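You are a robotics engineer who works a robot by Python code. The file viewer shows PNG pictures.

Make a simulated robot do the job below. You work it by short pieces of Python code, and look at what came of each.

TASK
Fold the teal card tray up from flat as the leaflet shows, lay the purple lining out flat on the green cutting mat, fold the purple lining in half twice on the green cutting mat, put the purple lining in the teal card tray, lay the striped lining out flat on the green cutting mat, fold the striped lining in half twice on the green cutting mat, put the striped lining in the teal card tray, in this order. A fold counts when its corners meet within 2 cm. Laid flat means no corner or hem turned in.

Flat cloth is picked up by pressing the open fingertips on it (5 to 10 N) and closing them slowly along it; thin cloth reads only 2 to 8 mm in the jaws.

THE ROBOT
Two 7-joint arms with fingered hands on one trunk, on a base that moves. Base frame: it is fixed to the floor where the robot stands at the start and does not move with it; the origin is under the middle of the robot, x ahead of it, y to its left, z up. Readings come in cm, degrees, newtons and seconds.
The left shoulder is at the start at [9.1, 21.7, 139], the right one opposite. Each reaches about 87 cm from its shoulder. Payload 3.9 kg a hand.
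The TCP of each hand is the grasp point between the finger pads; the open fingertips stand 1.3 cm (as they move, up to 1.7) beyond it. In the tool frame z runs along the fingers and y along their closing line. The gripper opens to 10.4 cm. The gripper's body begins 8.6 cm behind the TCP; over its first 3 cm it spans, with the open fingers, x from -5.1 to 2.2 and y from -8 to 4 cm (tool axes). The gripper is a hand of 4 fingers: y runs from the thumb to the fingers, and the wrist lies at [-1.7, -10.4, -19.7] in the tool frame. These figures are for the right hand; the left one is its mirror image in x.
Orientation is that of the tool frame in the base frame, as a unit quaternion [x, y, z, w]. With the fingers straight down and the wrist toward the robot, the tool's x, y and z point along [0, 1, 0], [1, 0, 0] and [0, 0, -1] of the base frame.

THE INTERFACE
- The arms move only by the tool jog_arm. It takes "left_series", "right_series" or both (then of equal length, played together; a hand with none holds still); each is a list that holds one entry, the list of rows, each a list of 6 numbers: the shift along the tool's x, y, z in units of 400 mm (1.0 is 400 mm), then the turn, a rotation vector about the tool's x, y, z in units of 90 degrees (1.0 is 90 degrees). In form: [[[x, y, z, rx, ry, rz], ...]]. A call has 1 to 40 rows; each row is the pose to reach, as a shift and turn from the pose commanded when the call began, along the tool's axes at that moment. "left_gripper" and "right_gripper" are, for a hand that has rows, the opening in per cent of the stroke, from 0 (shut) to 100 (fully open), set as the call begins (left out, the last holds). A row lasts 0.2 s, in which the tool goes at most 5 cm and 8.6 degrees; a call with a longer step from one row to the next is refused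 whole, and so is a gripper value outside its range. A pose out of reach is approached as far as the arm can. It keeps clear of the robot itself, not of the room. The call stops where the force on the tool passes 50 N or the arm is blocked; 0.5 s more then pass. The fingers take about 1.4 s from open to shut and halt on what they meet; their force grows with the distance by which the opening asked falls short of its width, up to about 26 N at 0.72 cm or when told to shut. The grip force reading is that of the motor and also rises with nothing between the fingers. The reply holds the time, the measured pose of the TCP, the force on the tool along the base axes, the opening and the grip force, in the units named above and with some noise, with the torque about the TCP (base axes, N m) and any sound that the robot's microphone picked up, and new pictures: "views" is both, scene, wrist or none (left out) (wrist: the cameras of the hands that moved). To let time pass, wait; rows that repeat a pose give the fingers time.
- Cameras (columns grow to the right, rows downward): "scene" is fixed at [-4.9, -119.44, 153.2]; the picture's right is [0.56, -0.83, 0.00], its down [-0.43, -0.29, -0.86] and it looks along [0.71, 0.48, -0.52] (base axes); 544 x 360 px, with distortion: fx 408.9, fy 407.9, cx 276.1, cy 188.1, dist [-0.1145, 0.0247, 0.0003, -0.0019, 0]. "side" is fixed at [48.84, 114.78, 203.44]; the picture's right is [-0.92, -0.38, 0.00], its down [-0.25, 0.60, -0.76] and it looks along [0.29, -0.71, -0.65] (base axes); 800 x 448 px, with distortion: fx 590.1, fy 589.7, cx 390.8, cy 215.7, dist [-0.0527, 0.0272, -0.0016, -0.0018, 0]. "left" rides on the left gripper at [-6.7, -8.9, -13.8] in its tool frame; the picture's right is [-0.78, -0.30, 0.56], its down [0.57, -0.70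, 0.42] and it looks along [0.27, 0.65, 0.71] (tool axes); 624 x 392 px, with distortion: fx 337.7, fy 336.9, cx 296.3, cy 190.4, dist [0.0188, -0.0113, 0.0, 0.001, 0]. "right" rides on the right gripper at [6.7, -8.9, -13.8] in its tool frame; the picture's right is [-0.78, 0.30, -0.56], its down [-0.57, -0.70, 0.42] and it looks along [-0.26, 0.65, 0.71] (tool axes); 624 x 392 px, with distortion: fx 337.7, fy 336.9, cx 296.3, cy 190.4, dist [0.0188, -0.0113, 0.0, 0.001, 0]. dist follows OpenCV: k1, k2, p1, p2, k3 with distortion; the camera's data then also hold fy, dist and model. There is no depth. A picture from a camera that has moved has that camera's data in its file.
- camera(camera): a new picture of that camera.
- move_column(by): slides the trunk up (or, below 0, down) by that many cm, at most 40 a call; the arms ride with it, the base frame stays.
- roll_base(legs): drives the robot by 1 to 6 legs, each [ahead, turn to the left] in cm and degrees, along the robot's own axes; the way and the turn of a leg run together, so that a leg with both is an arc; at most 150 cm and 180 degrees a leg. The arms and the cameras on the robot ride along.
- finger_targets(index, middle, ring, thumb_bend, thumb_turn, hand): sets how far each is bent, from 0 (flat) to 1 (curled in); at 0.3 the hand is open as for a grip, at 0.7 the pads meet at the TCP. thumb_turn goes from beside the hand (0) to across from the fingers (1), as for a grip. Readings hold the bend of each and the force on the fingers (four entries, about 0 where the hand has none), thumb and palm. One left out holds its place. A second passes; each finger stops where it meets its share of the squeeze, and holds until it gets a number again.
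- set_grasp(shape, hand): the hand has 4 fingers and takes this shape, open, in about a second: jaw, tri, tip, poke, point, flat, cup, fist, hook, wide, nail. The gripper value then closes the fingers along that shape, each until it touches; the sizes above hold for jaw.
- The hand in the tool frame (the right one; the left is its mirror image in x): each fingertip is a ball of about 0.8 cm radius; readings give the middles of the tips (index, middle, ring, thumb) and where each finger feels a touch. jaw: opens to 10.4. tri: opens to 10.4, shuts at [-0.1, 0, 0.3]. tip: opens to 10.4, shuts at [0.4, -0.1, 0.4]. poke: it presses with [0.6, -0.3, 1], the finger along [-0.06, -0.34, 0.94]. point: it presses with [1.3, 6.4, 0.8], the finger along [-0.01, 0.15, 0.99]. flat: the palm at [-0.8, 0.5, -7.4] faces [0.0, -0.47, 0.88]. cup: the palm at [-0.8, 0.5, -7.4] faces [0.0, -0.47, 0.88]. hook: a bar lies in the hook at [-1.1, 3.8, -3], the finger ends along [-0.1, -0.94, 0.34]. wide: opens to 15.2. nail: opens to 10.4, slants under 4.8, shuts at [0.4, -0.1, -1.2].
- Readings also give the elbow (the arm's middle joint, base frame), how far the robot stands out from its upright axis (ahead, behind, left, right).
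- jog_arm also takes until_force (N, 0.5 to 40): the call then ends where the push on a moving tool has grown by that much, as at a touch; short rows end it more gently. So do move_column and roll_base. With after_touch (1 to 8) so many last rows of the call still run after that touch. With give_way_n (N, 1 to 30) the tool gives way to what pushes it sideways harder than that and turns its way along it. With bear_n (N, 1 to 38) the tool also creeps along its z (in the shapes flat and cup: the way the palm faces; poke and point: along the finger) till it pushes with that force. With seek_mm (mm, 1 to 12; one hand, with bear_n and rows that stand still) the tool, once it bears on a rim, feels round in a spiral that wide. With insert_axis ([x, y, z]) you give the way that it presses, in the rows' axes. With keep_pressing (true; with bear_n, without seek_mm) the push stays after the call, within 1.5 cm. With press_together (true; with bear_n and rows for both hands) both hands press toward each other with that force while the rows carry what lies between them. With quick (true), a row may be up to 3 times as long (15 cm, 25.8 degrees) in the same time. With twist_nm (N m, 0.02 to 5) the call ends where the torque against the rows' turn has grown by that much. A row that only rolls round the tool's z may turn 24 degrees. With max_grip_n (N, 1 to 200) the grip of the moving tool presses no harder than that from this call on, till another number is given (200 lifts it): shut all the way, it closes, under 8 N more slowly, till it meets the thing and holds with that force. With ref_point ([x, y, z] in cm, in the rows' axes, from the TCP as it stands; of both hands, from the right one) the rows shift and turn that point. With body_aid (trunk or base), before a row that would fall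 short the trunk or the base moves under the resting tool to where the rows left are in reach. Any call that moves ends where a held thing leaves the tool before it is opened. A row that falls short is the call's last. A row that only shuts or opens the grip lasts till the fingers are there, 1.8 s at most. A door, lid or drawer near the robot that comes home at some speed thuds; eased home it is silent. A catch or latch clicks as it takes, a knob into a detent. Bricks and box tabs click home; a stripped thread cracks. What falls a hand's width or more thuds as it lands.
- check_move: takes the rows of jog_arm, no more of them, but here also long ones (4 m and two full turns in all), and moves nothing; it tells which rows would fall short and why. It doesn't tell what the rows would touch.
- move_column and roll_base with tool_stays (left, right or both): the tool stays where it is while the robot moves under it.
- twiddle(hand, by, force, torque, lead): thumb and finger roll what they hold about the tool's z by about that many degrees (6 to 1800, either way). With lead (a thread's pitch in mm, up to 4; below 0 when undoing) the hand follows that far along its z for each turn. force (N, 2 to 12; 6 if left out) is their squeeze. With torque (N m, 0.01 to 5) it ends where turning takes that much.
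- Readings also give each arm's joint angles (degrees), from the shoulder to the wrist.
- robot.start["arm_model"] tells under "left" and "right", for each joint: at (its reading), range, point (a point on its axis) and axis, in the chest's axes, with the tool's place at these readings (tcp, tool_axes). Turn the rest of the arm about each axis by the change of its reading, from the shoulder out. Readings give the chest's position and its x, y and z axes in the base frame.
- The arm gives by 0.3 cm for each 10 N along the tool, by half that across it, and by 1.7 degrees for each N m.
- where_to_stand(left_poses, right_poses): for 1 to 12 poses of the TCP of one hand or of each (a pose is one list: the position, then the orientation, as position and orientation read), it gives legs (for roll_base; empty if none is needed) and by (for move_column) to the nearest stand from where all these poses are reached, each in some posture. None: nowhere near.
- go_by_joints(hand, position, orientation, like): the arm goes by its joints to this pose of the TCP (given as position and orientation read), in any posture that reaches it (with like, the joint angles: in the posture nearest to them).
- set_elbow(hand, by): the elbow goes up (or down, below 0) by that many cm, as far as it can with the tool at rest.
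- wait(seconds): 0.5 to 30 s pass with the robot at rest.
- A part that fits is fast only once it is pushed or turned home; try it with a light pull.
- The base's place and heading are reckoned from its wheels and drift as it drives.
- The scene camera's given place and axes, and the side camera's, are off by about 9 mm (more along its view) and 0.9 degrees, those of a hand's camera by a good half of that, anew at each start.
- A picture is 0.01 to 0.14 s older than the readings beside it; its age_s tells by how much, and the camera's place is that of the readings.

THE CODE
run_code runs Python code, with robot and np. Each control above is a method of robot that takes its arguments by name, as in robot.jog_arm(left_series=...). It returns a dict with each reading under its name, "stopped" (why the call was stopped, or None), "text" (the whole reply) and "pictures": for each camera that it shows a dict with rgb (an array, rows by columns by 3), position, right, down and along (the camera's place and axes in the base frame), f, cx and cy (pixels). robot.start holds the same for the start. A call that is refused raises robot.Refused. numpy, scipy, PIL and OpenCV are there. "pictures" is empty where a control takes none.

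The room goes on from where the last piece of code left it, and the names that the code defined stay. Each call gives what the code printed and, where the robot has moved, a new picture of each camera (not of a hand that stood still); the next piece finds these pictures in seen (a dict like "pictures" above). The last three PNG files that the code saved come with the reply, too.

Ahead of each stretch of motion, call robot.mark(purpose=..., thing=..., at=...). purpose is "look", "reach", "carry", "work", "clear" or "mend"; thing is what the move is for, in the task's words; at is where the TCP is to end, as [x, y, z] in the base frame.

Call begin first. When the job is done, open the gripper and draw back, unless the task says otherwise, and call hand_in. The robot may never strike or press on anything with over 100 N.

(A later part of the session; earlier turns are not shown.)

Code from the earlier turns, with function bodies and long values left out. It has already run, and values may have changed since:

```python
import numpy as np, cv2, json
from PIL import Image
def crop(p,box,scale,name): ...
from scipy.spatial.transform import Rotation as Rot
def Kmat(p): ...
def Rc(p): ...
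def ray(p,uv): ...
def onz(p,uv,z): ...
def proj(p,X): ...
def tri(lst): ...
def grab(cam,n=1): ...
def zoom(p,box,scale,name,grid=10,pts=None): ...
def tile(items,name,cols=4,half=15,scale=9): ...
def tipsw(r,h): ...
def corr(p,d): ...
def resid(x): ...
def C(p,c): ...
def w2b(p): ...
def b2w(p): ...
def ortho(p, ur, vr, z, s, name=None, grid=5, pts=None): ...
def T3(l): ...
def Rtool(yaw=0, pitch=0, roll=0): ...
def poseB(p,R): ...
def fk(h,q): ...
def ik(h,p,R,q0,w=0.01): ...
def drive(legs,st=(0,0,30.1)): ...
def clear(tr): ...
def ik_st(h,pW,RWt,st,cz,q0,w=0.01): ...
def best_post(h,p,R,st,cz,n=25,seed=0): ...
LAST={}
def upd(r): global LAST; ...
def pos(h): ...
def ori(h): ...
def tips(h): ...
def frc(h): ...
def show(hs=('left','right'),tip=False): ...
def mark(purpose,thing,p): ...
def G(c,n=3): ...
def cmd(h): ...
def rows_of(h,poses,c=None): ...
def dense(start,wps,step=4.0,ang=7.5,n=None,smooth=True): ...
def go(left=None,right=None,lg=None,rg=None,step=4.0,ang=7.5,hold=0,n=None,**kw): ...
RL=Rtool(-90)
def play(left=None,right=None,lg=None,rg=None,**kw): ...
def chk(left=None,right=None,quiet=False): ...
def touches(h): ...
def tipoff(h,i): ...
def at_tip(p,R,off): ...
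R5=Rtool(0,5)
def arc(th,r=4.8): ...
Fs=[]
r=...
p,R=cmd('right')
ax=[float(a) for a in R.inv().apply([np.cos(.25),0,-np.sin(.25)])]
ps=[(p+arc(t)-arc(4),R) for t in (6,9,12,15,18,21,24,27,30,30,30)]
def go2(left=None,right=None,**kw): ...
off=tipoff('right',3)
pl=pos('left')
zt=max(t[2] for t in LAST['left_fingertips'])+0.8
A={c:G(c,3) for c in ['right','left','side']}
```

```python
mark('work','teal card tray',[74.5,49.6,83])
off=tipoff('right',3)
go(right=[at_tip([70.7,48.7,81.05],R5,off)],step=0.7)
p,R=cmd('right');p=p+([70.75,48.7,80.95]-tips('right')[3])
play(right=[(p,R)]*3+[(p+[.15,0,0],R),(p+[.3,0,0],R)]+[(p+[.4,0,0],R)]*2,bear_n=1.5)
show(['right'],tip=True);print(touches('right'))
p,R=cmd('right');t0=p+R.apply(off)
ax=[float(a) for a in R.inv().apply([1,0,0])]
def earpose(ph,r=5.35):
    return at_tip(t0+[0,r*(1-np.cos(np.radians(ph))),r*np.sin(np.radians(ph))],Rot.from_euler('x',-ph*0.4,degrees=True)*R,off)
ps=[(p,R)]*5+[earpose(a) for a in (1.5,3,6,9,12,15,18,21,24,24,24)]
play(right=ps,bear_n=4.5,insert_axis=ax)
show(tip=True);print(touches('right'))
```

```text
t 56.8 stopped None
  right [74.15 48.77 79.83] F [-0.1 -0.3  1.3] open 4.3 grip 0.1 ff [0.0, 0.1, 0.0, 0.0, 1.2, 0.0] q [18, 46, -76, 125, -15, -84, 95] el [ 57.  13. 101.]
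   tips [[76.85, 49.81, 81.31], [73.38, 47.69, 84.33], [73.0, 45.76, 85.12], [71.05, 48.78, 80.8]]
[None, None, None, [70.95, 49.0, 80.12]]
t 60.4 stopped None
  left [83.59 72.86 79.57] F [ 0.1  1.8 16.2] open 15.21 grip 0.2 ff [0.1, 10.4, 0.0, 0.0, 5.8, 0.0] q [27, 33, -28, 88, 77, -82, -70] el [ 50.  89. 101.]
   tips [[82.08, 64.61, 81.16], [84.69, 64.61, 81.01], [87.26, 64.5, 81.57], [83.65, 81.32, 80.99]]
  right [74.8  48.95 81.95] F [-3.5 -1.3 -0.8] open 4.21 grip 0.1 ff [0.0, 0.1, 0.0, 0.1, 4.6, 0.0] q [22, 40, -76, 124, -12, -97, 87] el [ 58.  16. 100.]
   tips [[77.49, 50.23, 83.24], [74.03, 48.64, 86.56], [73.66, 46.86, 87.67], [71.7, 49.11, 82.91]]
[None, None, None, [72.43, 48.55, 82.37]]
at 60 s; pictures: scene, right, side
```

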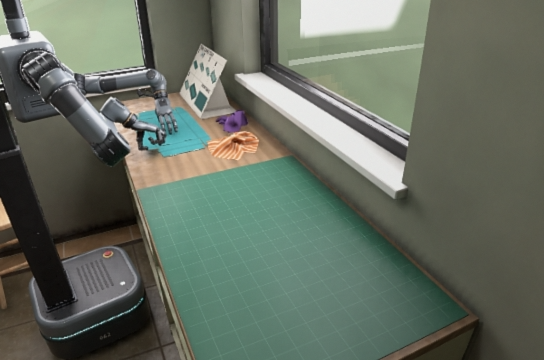

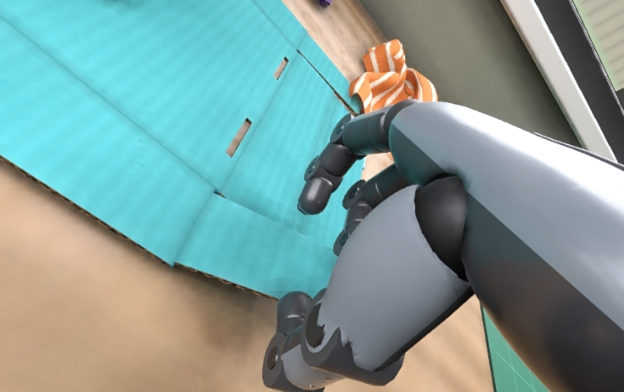

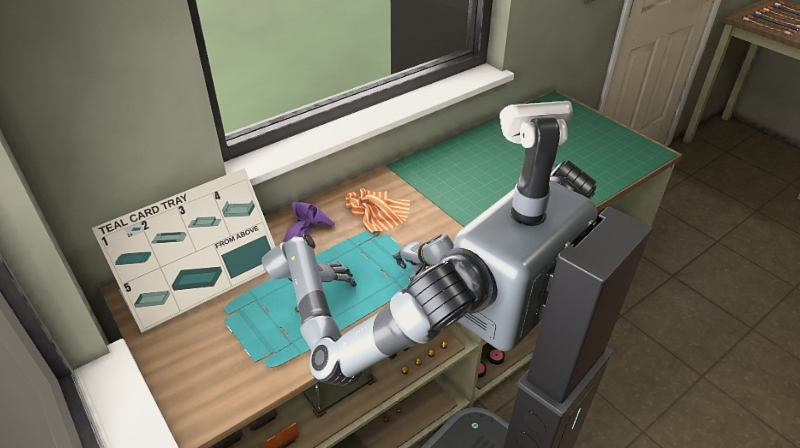

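```python
TR={'c':np.array([84.8,71.4]),'a':1.3}   # centre of the floor and its turn (deg, to the left)
def t2w(p):
    p=np.array(p,float);return Rot.from_euler('z',TR['a'],degrees=True).apply(p)+[*TR['c'],80.15]
HU,HV=9.25,17.4
def wallpt(s,th,a,v,ph=0,r=0,e=1):
    # s=-1 near, +1 far; a: from the crease; ear of end e bent by ph, r along it
    t,f=np.radians(th),np.radians(ph)
    e1=np.array([s*np.cos(t),0,np.sin(t)]);n=np.array([-s*np.sin(t),0,np.cos(t)])
    return np.array([s*HU,v,0])+a*e1+r*np.sin(f)*n+np.array([0,e*r*np.cos(f),0])
def endpts(e,a1,a2,a3,w=(9.25,9.25,8.9,8.75)):
    p=np.array([e*HV,0.]);out=[p];ang=0
    for L,a in zip((4.9,.7,4.6),(a1,a2,a3)):
        ang+=np.radians(a);p=p+L*np.array([e*np.cos(ang),np.sin(ang)]);out.append(p)
    return [np.array([[-x,q[0],q[1]],[x,q[0],q[1]]]) for q,x in zip(out,w)]
ST={'wn':0,'wf':0,'nr':0,'nl':0,'fr':0,'fl':0,'R':(0,0,0),'L':(0,0,0)}
def polys(ST):
    P=[np.array([[-HU,-HV,0],[HU,-HV,0],[HU,HV,0],[-HU,HV,0]])]
    for s,k in((-1,'n'),(1,'f')):
        th=ST['w'+k]
        P.append(np.array([wallpt(s,th,0,-17.1),wallpt(s,th,4.8,-17.1),wallpt(s,th,4.8,17.1),wallpt(s,th,0,17.1)]))
        for e,j in((-1,'r'),(1,'l')):
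            P.append(np.array([wallpt(s,th,a,e*17.1,ST[k+j],r,e) for a,r in((.2,0),(4.6,0),(4.15,6.4),(3.1,8.8),(.3,8.8))]))
    for e,k in((-1,'R'),(1,'L')):
        q=endpts(e,*ST[k])
        for i in range(3): P.append(np.array([q[i][0],q[i][1],q[i+1][1],q[i+1][0]]))
    return [t2w(p) for p in P]
def overlay(p,name,box=None,scale=2,st=None,col=(255,0,0)):
    H,W=p['rgb'].shape[:2];box=box or (0,0,W,H);zoom(p,box,scale,name,20 if scale<4 else 10)
    im=np.array(Image.open(name))
    for P in polys(st or ST):
        for i in range(len(P)):
            X=w2b(np.linspace(P[i],P[(i+1)%len(P)],24));c=(X-p['position'])@Rc(p).T
            ok=(c[:,2]>3)&(np.hypot(c[:,0],c[:,1])<1.5*c[:,2])
            if ok.sum()<2: continue
            uv=(proj(p,X[ok])-box[:2])*scale
            cv2.polylines(im,[np.round(uv*8).astype(np.int32)],False,col,1,cv2.LINE_AA,3)
    Image.fromarray(im).save(name)
A={c:G(c,3) for c in ['right','left','side']}
ST.update(wn=10,nr=16)
overlay(A['right'],'a.png',(0,0,420,392),2.8);overlay(A['left'],'b.png');overlay(A['side'],'c.png',(210,220,440,380),5)
```

```text
at 60 s; pictures: a.png, b.png, c.png
```

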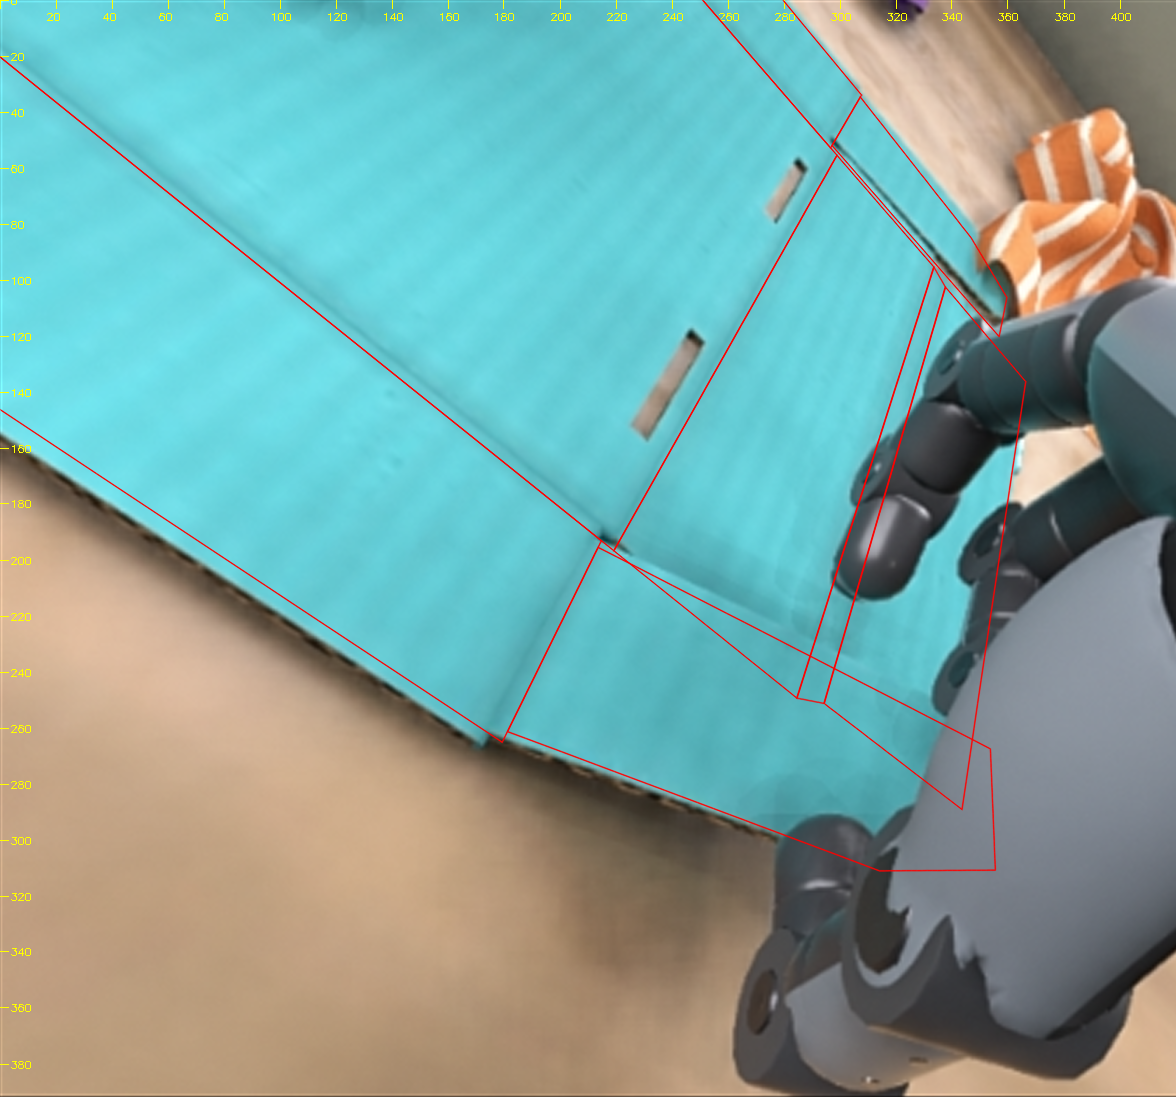

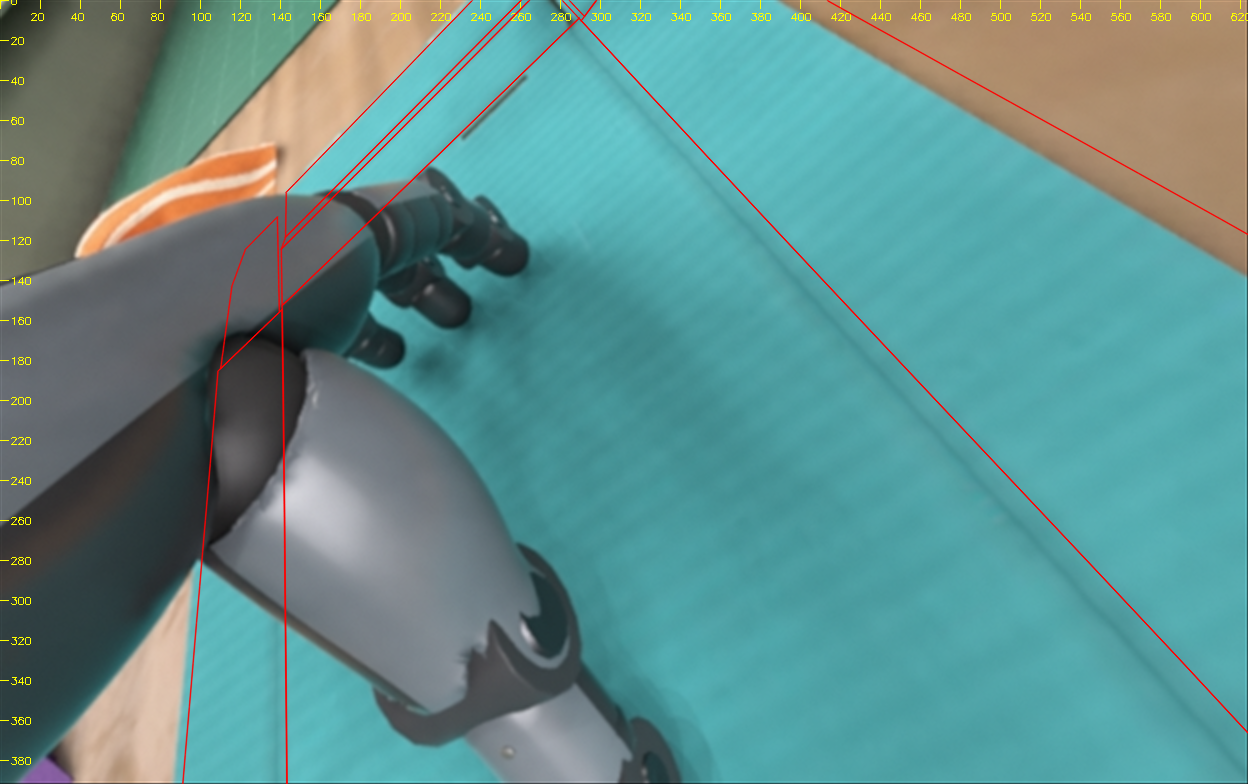

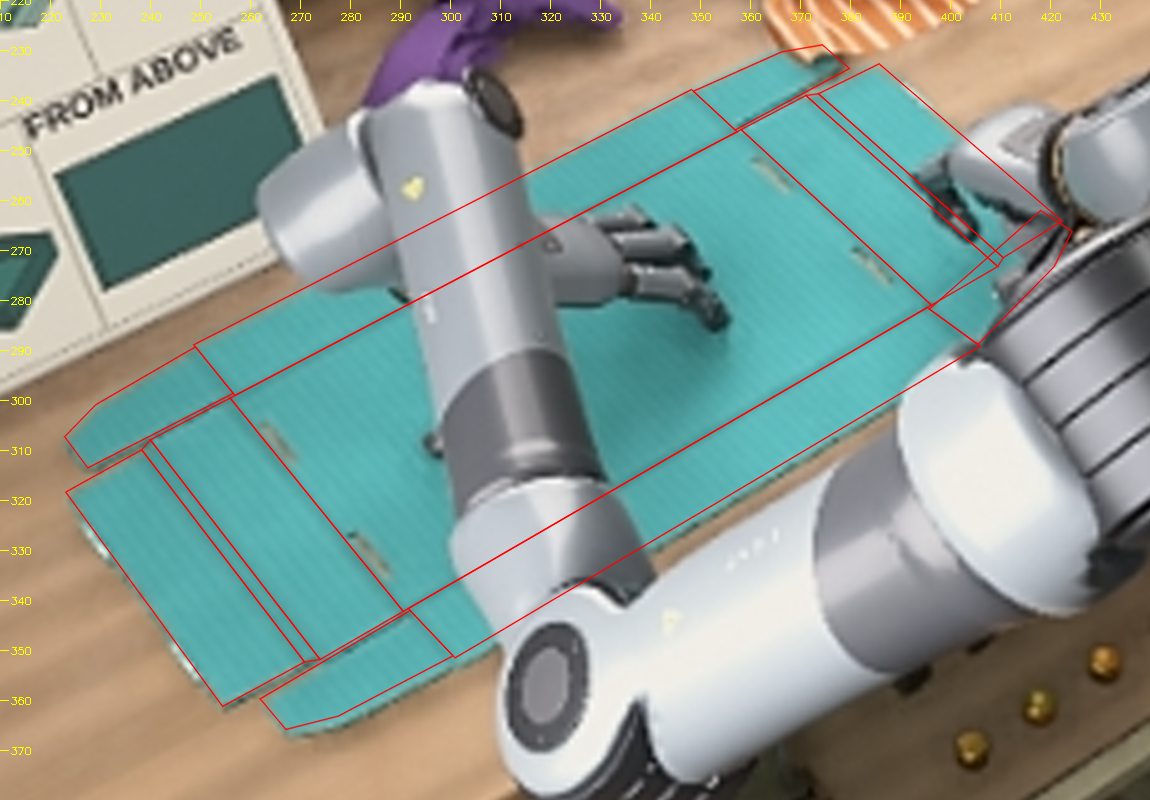

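```python
def follow(h,pts,Rs,offc):
    # rows that carry the point offc (tool axes) by the shifts of pts
    p,R=cmd(h);c0=p+R.apply(offc)
    return [at_tip(c0+q-pts[0],Ri*R,offc) for q,Ri in zip(pts[1:],Rs[1:])]
def lerp(keys,n):
    keys=np.array(keys,float);d=np.r_[0,np.cumsum(np.linalg.norm(np.diff(keys,axis=0),axis=1))]
    return np.array([[np.interp(t,d,keys[:,k]) for k in range(keys.shape[1])] for t in np.linspace(0,d[-1],n+1)])
K=lerp([(4,21),(7,30),(14,36),(25,38),(42,38)],18)
pts=[t2w(wallpt(-1,t,4.15,-17.1,f,5.6,-1)) for t,f in K]
Rs=[Rot.from_euler('y',(t-4)*0.33,degrees=True)*Rot.from_euler('x',-(f-21)*0.35,degrees=True) for t,f in K]
offc=np.array(LAST['right_touch'][3])
ps=follow('right',pts,Rs,offc)
print(np.round(pts[0],2),np.round(pts[-1],2))
mark('work','teal card tray',ps[-1][0])
if chk(right=ps[2::3],quiet=True):
    ax=[float(a) for a in cmd('right')[1].inv().apply([np.cos(.3),0,-np.sin(.3)])]
    play(right=ps+[ps[-1]]*2,bear_n=4.5,insert_axis=ax)
show(tip=True);print(touches('right'))
A={c:G(c,3) for c in ['right','left','side']}
ST.update(wn=42,nr=38)
overlay(A['right'],'a.png',(0,0,420,392),2.8);overlay(A['side'],'c.png',(210,220,440,380),5)
```

```text
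[72.06 48.78 82.44] [75.26 49.67 85.49]
t 64.9 stopped None
  left [83.68 72.89 79.6 ] F [ 1.1  1.8 16. ] open 15.21 grip 0.1 ff [0.0, 10.0, 0.0, 0.1, 6.6, 0.0] q [27, 33, -28, 88, 76, -82, -70] el [ 51.  89. 101.]
   tips [[82.21, 64.63, 81.16], [84.74, 64.5, 81.09], [87.38, 64.54, 81.56], [83.7, 81.35, 81.04]]
  right [79.41 49.81 83.83] F [-0.6 -0.1 -1.1] open 4.18 grip 0.0 ff [0.1, 0.0, 0.0, 0.1, 0.0, 0.0] q [29, 34, -64, 117, 8, -104, 73] el [ 62.  20. 101.]
   tips [[82.3, 51.19, 84.38], [79.64, 49.99, 88.51], [79.54, 48.35, 89.85], [76.62, 50.19, 85.34]]
None
at 65 s; pictures: scene, right, side, a.png, c.png
```

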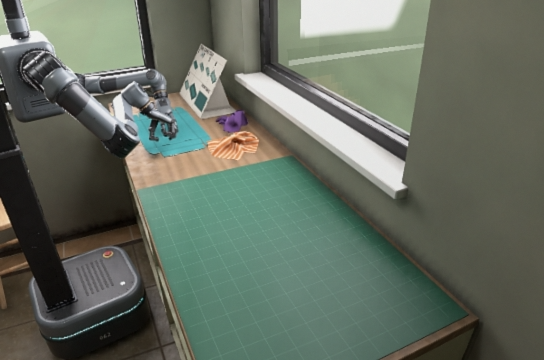

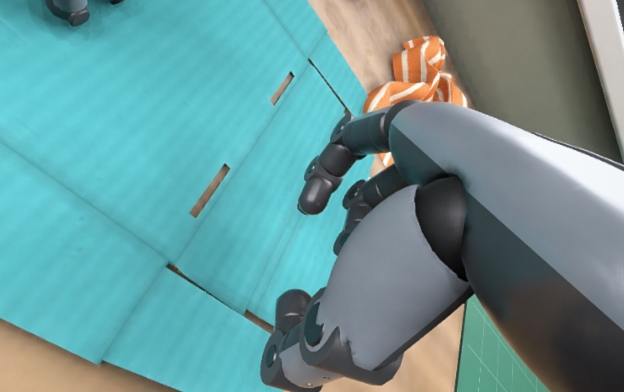

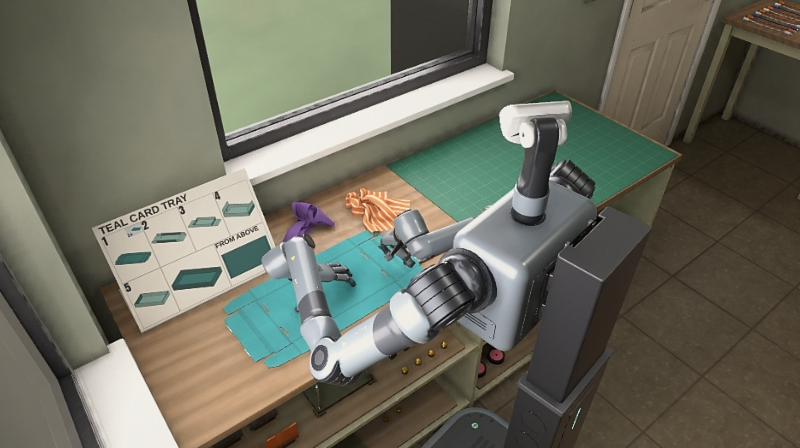

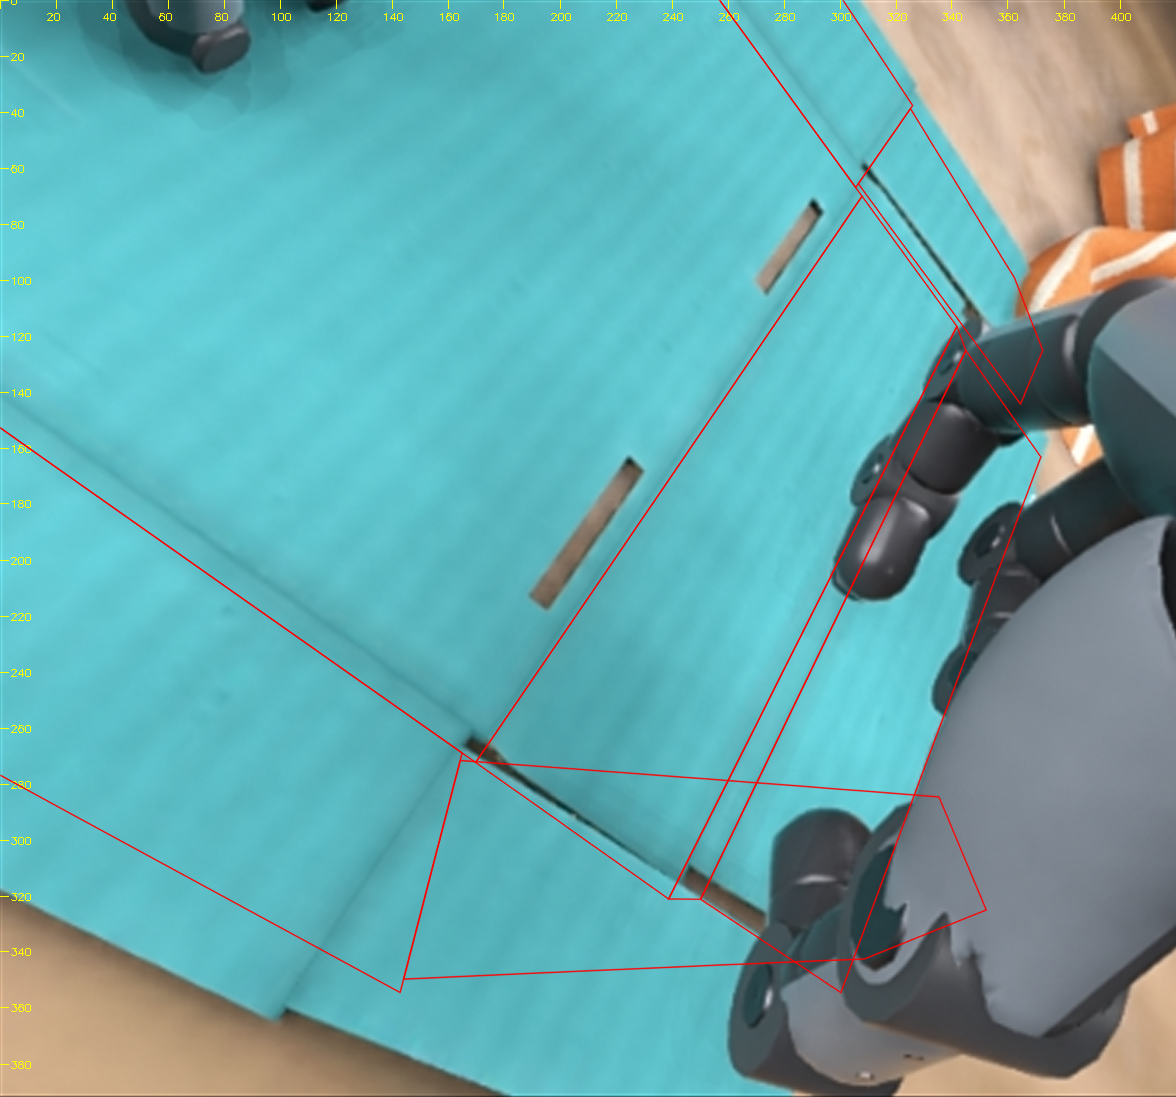

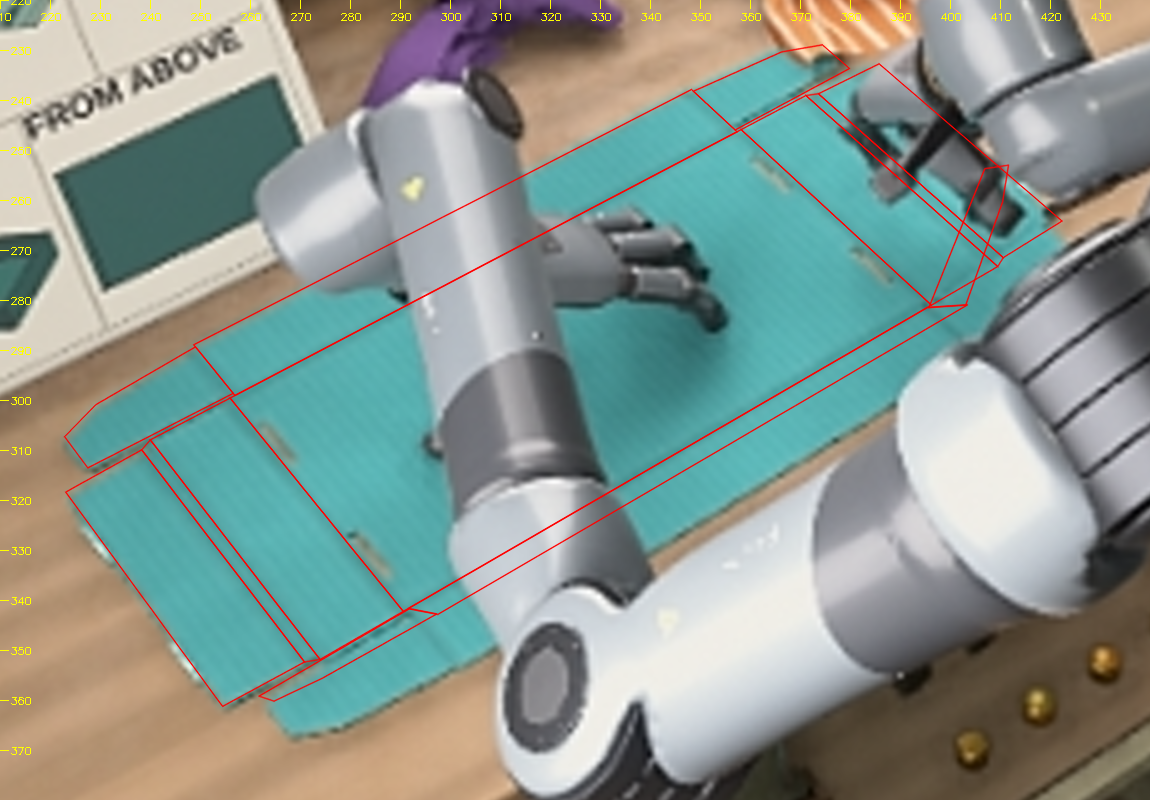

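```python
off=tipoff('right',3)
for ue in (60,55):
  for yaw in (0,30):
    for v in (60,):
        Rn=Rtool(yaw,15)
        print('edge',ue,'yaw',yaw,'v',v)
        chk(right=[at_tip([70,58,87],Rn,off),at_tip([ue-2,v,84],Rn,off),at_tip([ue-2,v,78.8],Rn,off),at_tip([ue+.7,v,78.8],Rn,off),at_tip([ue+2,v,83],Rtool(yaw,5),off),at_tip([ue+6,v,84],Rtool(yaw,0),off)])
print(robot.where_to_stand(right_poses=[poseB(*at_tip([53,60,78.8],Rtool(0,15),off)),poseB(*at_tip([58,45,78.8],Rtool(0,15),off)),poseB([70,42,82],Rtool(90)),poseB([70,52,88],Rtool(90))],left_poses=[poseB([70,101,82],Rtool(-90)),poseB(*at_tip([58,97,78.8],Rtool(0,15),off)),poseB([60,75,80],Rtool(-90))])['text'])
```

```text
edge 60 yaw 0 v 60
every row is in reach
edge 60 yaw 30 v 60
every row is in reach
edge 55 yaw 0 v 60
right hand would fall short: row 6, 7 (row 6: the arm would meet the robot's body; short by 4.3 cm and 0.0 degrees; another posture of the arm reaches the last pose; with body_aid the robot looks for a place from which the rows are in reach)
edge 55 yaw 30 v 60
every row is in reach
legs: [[0.0, -90.0], [-7.5, 0.0], [0.0, 90.0]]
by: 0.0
at 65 s; pictures: scene, side
```

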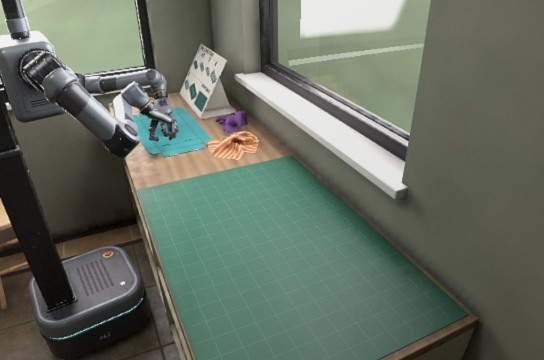

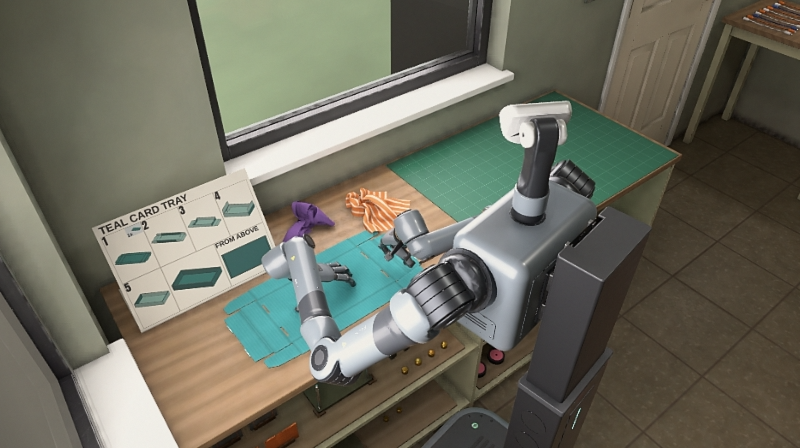

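```python
mark('work','teal card tray',[72.4,73,79.6])
p,R=cmd('left')
ps=[(p,R)]*2+dense((p,R),[(p+[-5,0,0],R)],0.8)+[(p+[-5,0,0],R)]
play(left=ps,bear_n=12,keep_pressing=True)
show(tip=True);print(touches('left'))
A={c:G(c,3) for c in ['right','left','side']}
ortho(A['side'],(55,105),(38,102),80.2,18,'a.png',2)
```

```text
t 67.4 stopped None
  left [78.68 72.88 79.57] F [ 4.5 -0.8 10.4] open 15.21 grip 0.1 ff [0.0, 7.0, 0.0, 0.0, 4.3, 0.0] q [18, 37, -27, 100, 76, -82, -67] el [ 46.  91. 100.]
   tips [[77.18, 64.62, 81.13], [79.71, 64.48, 81.06], [82.35, 64.51, 81.53], [78.75, 81.34, 81.01]]
  right [79.42 49.78 83.8 ] F [ 0.1 -0.8  0.3] open 4.18 grip 0.0 ff [0.1, 0.0, 0.1, 0.0, 0.1, 0.0] q [29, 34, -64, 117, 8, -104, 73] el [ 62.  20. 101.]
   tips [[82.31, 51.17, 84.34], [79.67, 49.97, 88.48], [79.57, 48.33, 89.82], [76.64, 50.17, 85.32]]
[None, [79.54, 63.99, 80.28], None, [78.72, 81.26, 80.22]]
at 67 s; pictures: scene, left, side, a.png
```

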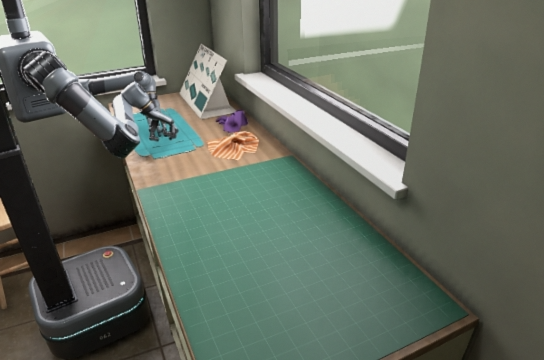

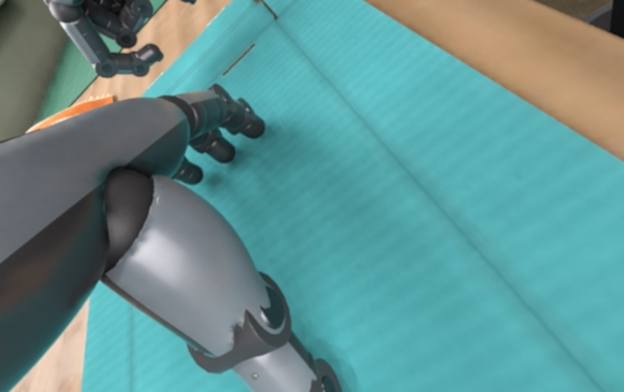

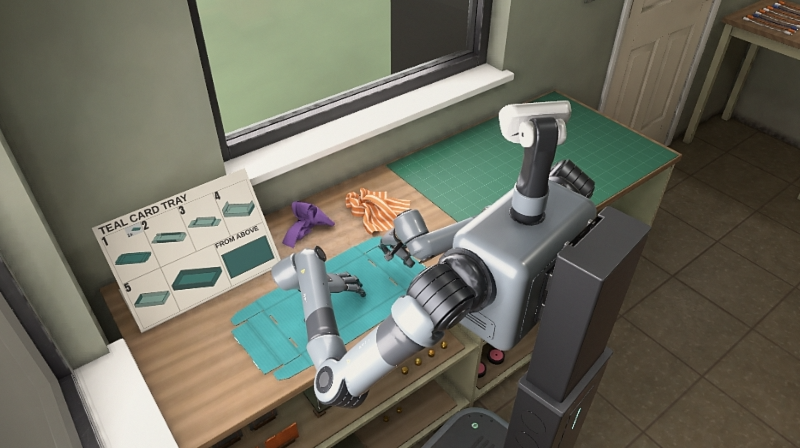

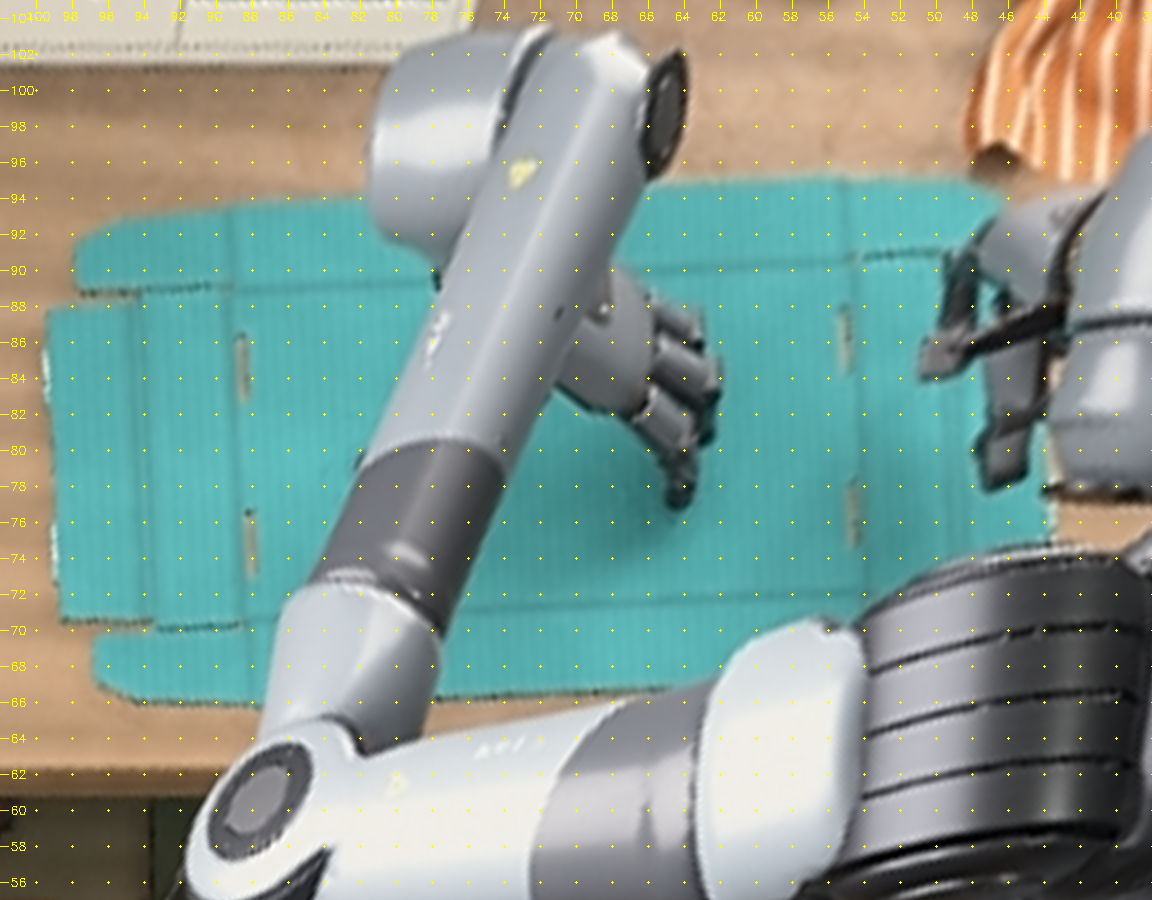

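```python
p,R=cmd('left');R2=Rtool(-94.5)
ps=dense((p,R),[(p+[-7.0,0,0],R2)],0.8);ps+=[ps[-1]]*4
play(left=ps,bear_n=12,keep_pressing=True)
show(['left'],tip=True)
mark('reach','teal card tray',[62,59,79.5])
Rn=Rtool(0,15)
go2(right=[at_tip([68,56,85],Rtool(0,5),off),at_tip([58,59,83.5],Rn,off)])
show(['right'],tip=True)
A={c:G(c,3) for c in ['right','left','side']}
ortho(A['side'],(55,105),(38,102),80.2,18,'a.png',2)
ortho(A['right'],(54,90),(38,80),80.3,24,'b.png',1)
```

```text
t 70.3 stopped None
  left [71.88 72.95 79.67] F [ 4.9  0.3 13.2] open 15.04 grip 0.0 ff [0.0, 10.2, 0.0, 0.1, 2.2, 0.0] q [8, 42, -25, 113, 76, -83, -67] el [ 40.  93. 100.]
   tips [[69.79, 64.81, 81.22], [72.35, 64.49, 81.06], [74.95, 64.32, 81.57], [72.58, 81.17, 81.09]]
t 72.0 stopped None
  right [61.12 58.88 82.98] F [-0.5 -0.1 -0.1] open 4.18 grip 0.0 ff [0.0, 0.1, 0.0, 0.1, 0.1, 0.0] q [13, 21, -94, 116, -41, -106, 97] el [52. 24. 95.]
   tips [[63.52, 59.91, 84.92], [59.56, 57.8, 87.27], [59.04, 55.86, 87.98], [57.96, 59.0, 83.37]]
at 72 s; pictures: scene, right, left, side, a.png, b.png
```

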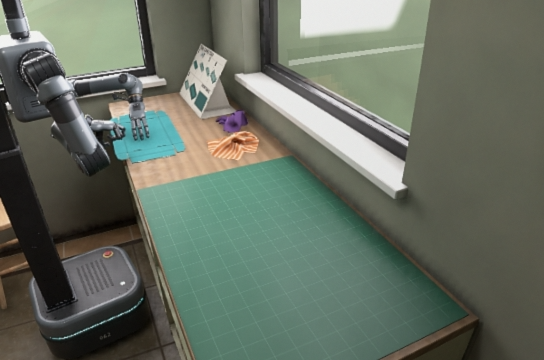

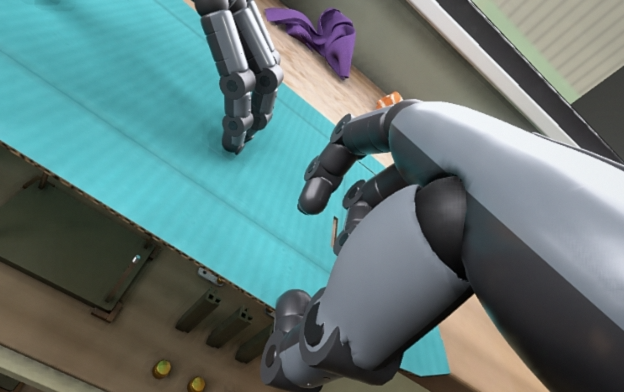

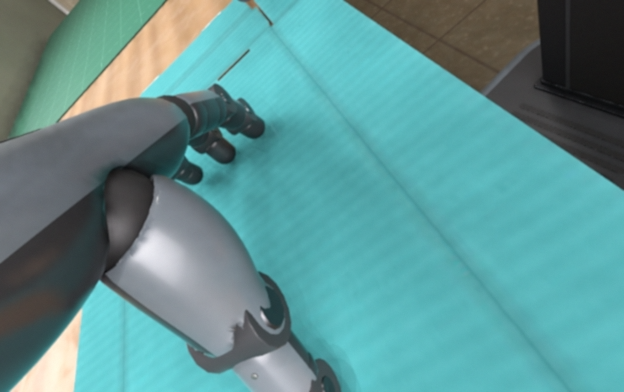

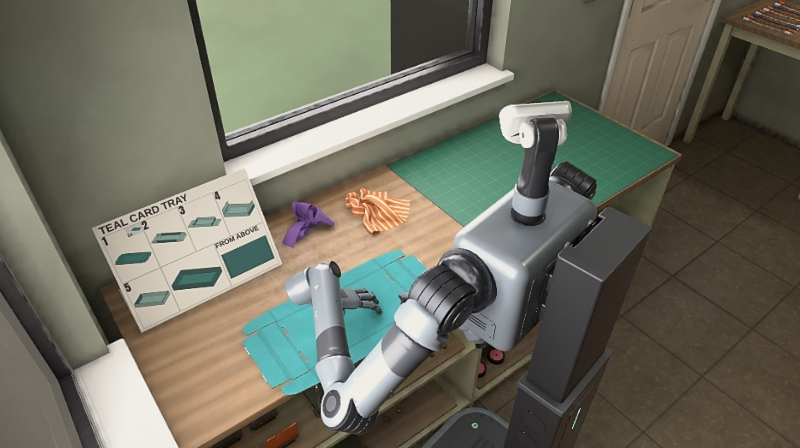

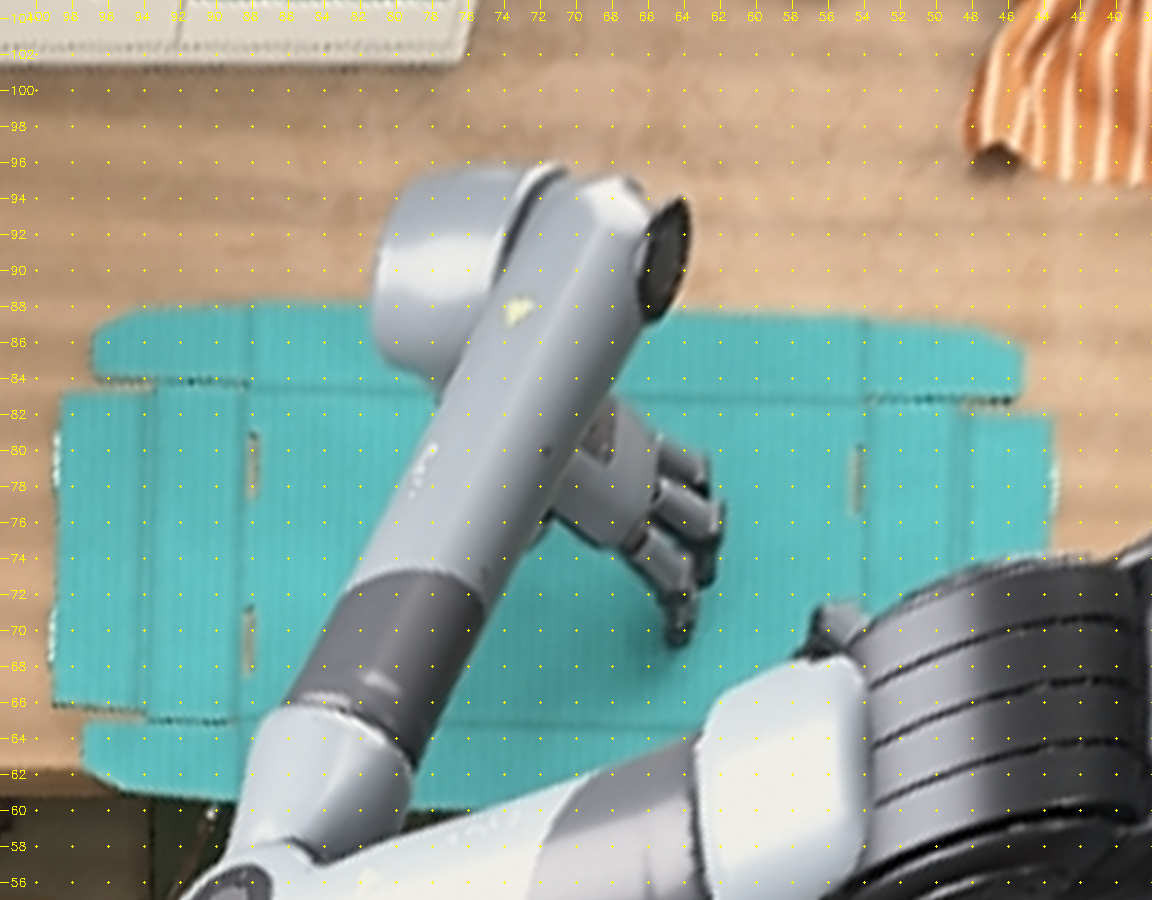

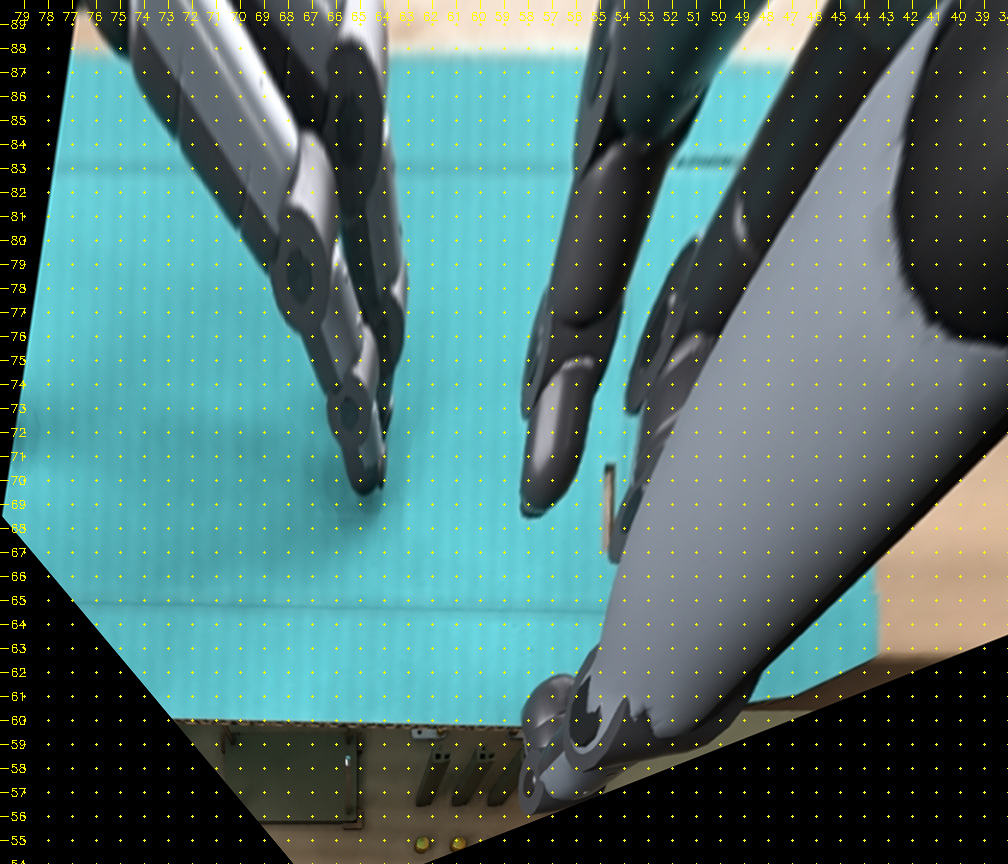

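```python
TR={'c':np.array([74.1,71.1]),'a':-1.2}
def wallball(s,th,a,v,d=0.95):
    t=np.radians(th);n=np.array([-s*np.sin(t),0,np.cos(t)])
    return t2w(wallpt(s,th,a,v)-d*n)
mark('work','teal card tray',[64,59,82.5])
play(left=[cmd('left')]*4,bear_n=22,keep_pressing=True)
R25=Rtool(0,25)
path=[at_tip([58.1,59,81],Rtool(0,22),off),at_tip([58.3,59,79.0],R25,off),at_tip([60.6,59,79.0],R25,off)]
path+=[at_tip(wallball(-1,t,4.0,-12.3),Rtool(0,25-t*0.3),off) for t in (3,10,20,30,40,50)]
go2(right=path,step=0.7,hold=3)
show(tip=True);print(touches('right'),touches('left'))
A={c:G(c,3) for c in ['right','left','side']}
ST.update(wn=48,nr=0)
overlay(A['right'],'a.png',(0,0,420,392),2.8);overlay(A['left'],'b.png');overlay(A['side'],'c.png',(220,240,450,410),5)
```

```text
t 76.3 stopped None
  left [71.86 72.8  79.59] F [ 1.   1.7 22.4] open 15.19 grip 0.1 ff [0.1, 15.3, 0.0, 0.0, 6.9, 0.0] q [8, 42, -25, 113, 77, -82, -67] el [ 40.  93. 100.]
   tips [[69.79, 64.67, 81.16], [72.36, 64.33, 81.02], [74.94, 64.19, 81.55], [72.45, 81.18, 80.98]]
  right [64.08 58.84 81.84] F [ -3.7  -0.5 -10.1] open 4.16 grip 0.1 ff [0.1, 0.0, 0.0, 0.0, 9.9, 0.0] q [7, 20, -83, 116, -39, -98, 89] el [49. 23. 94.]
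   tips [[66.63, 59.88, 83.57], [62.89, 57.77, 86.25], [62.43, 55.84, 87.01], [60.96, 58.85, 82.61]]
[None, None, None, [61.41, 58.81, 83.07]] [None, [72.11, 63.8, 80.26], None, [72.49, 81.25, 80.29]]
at 76 s; pictures: scene, right, side, a.png, b.png, c.png
```

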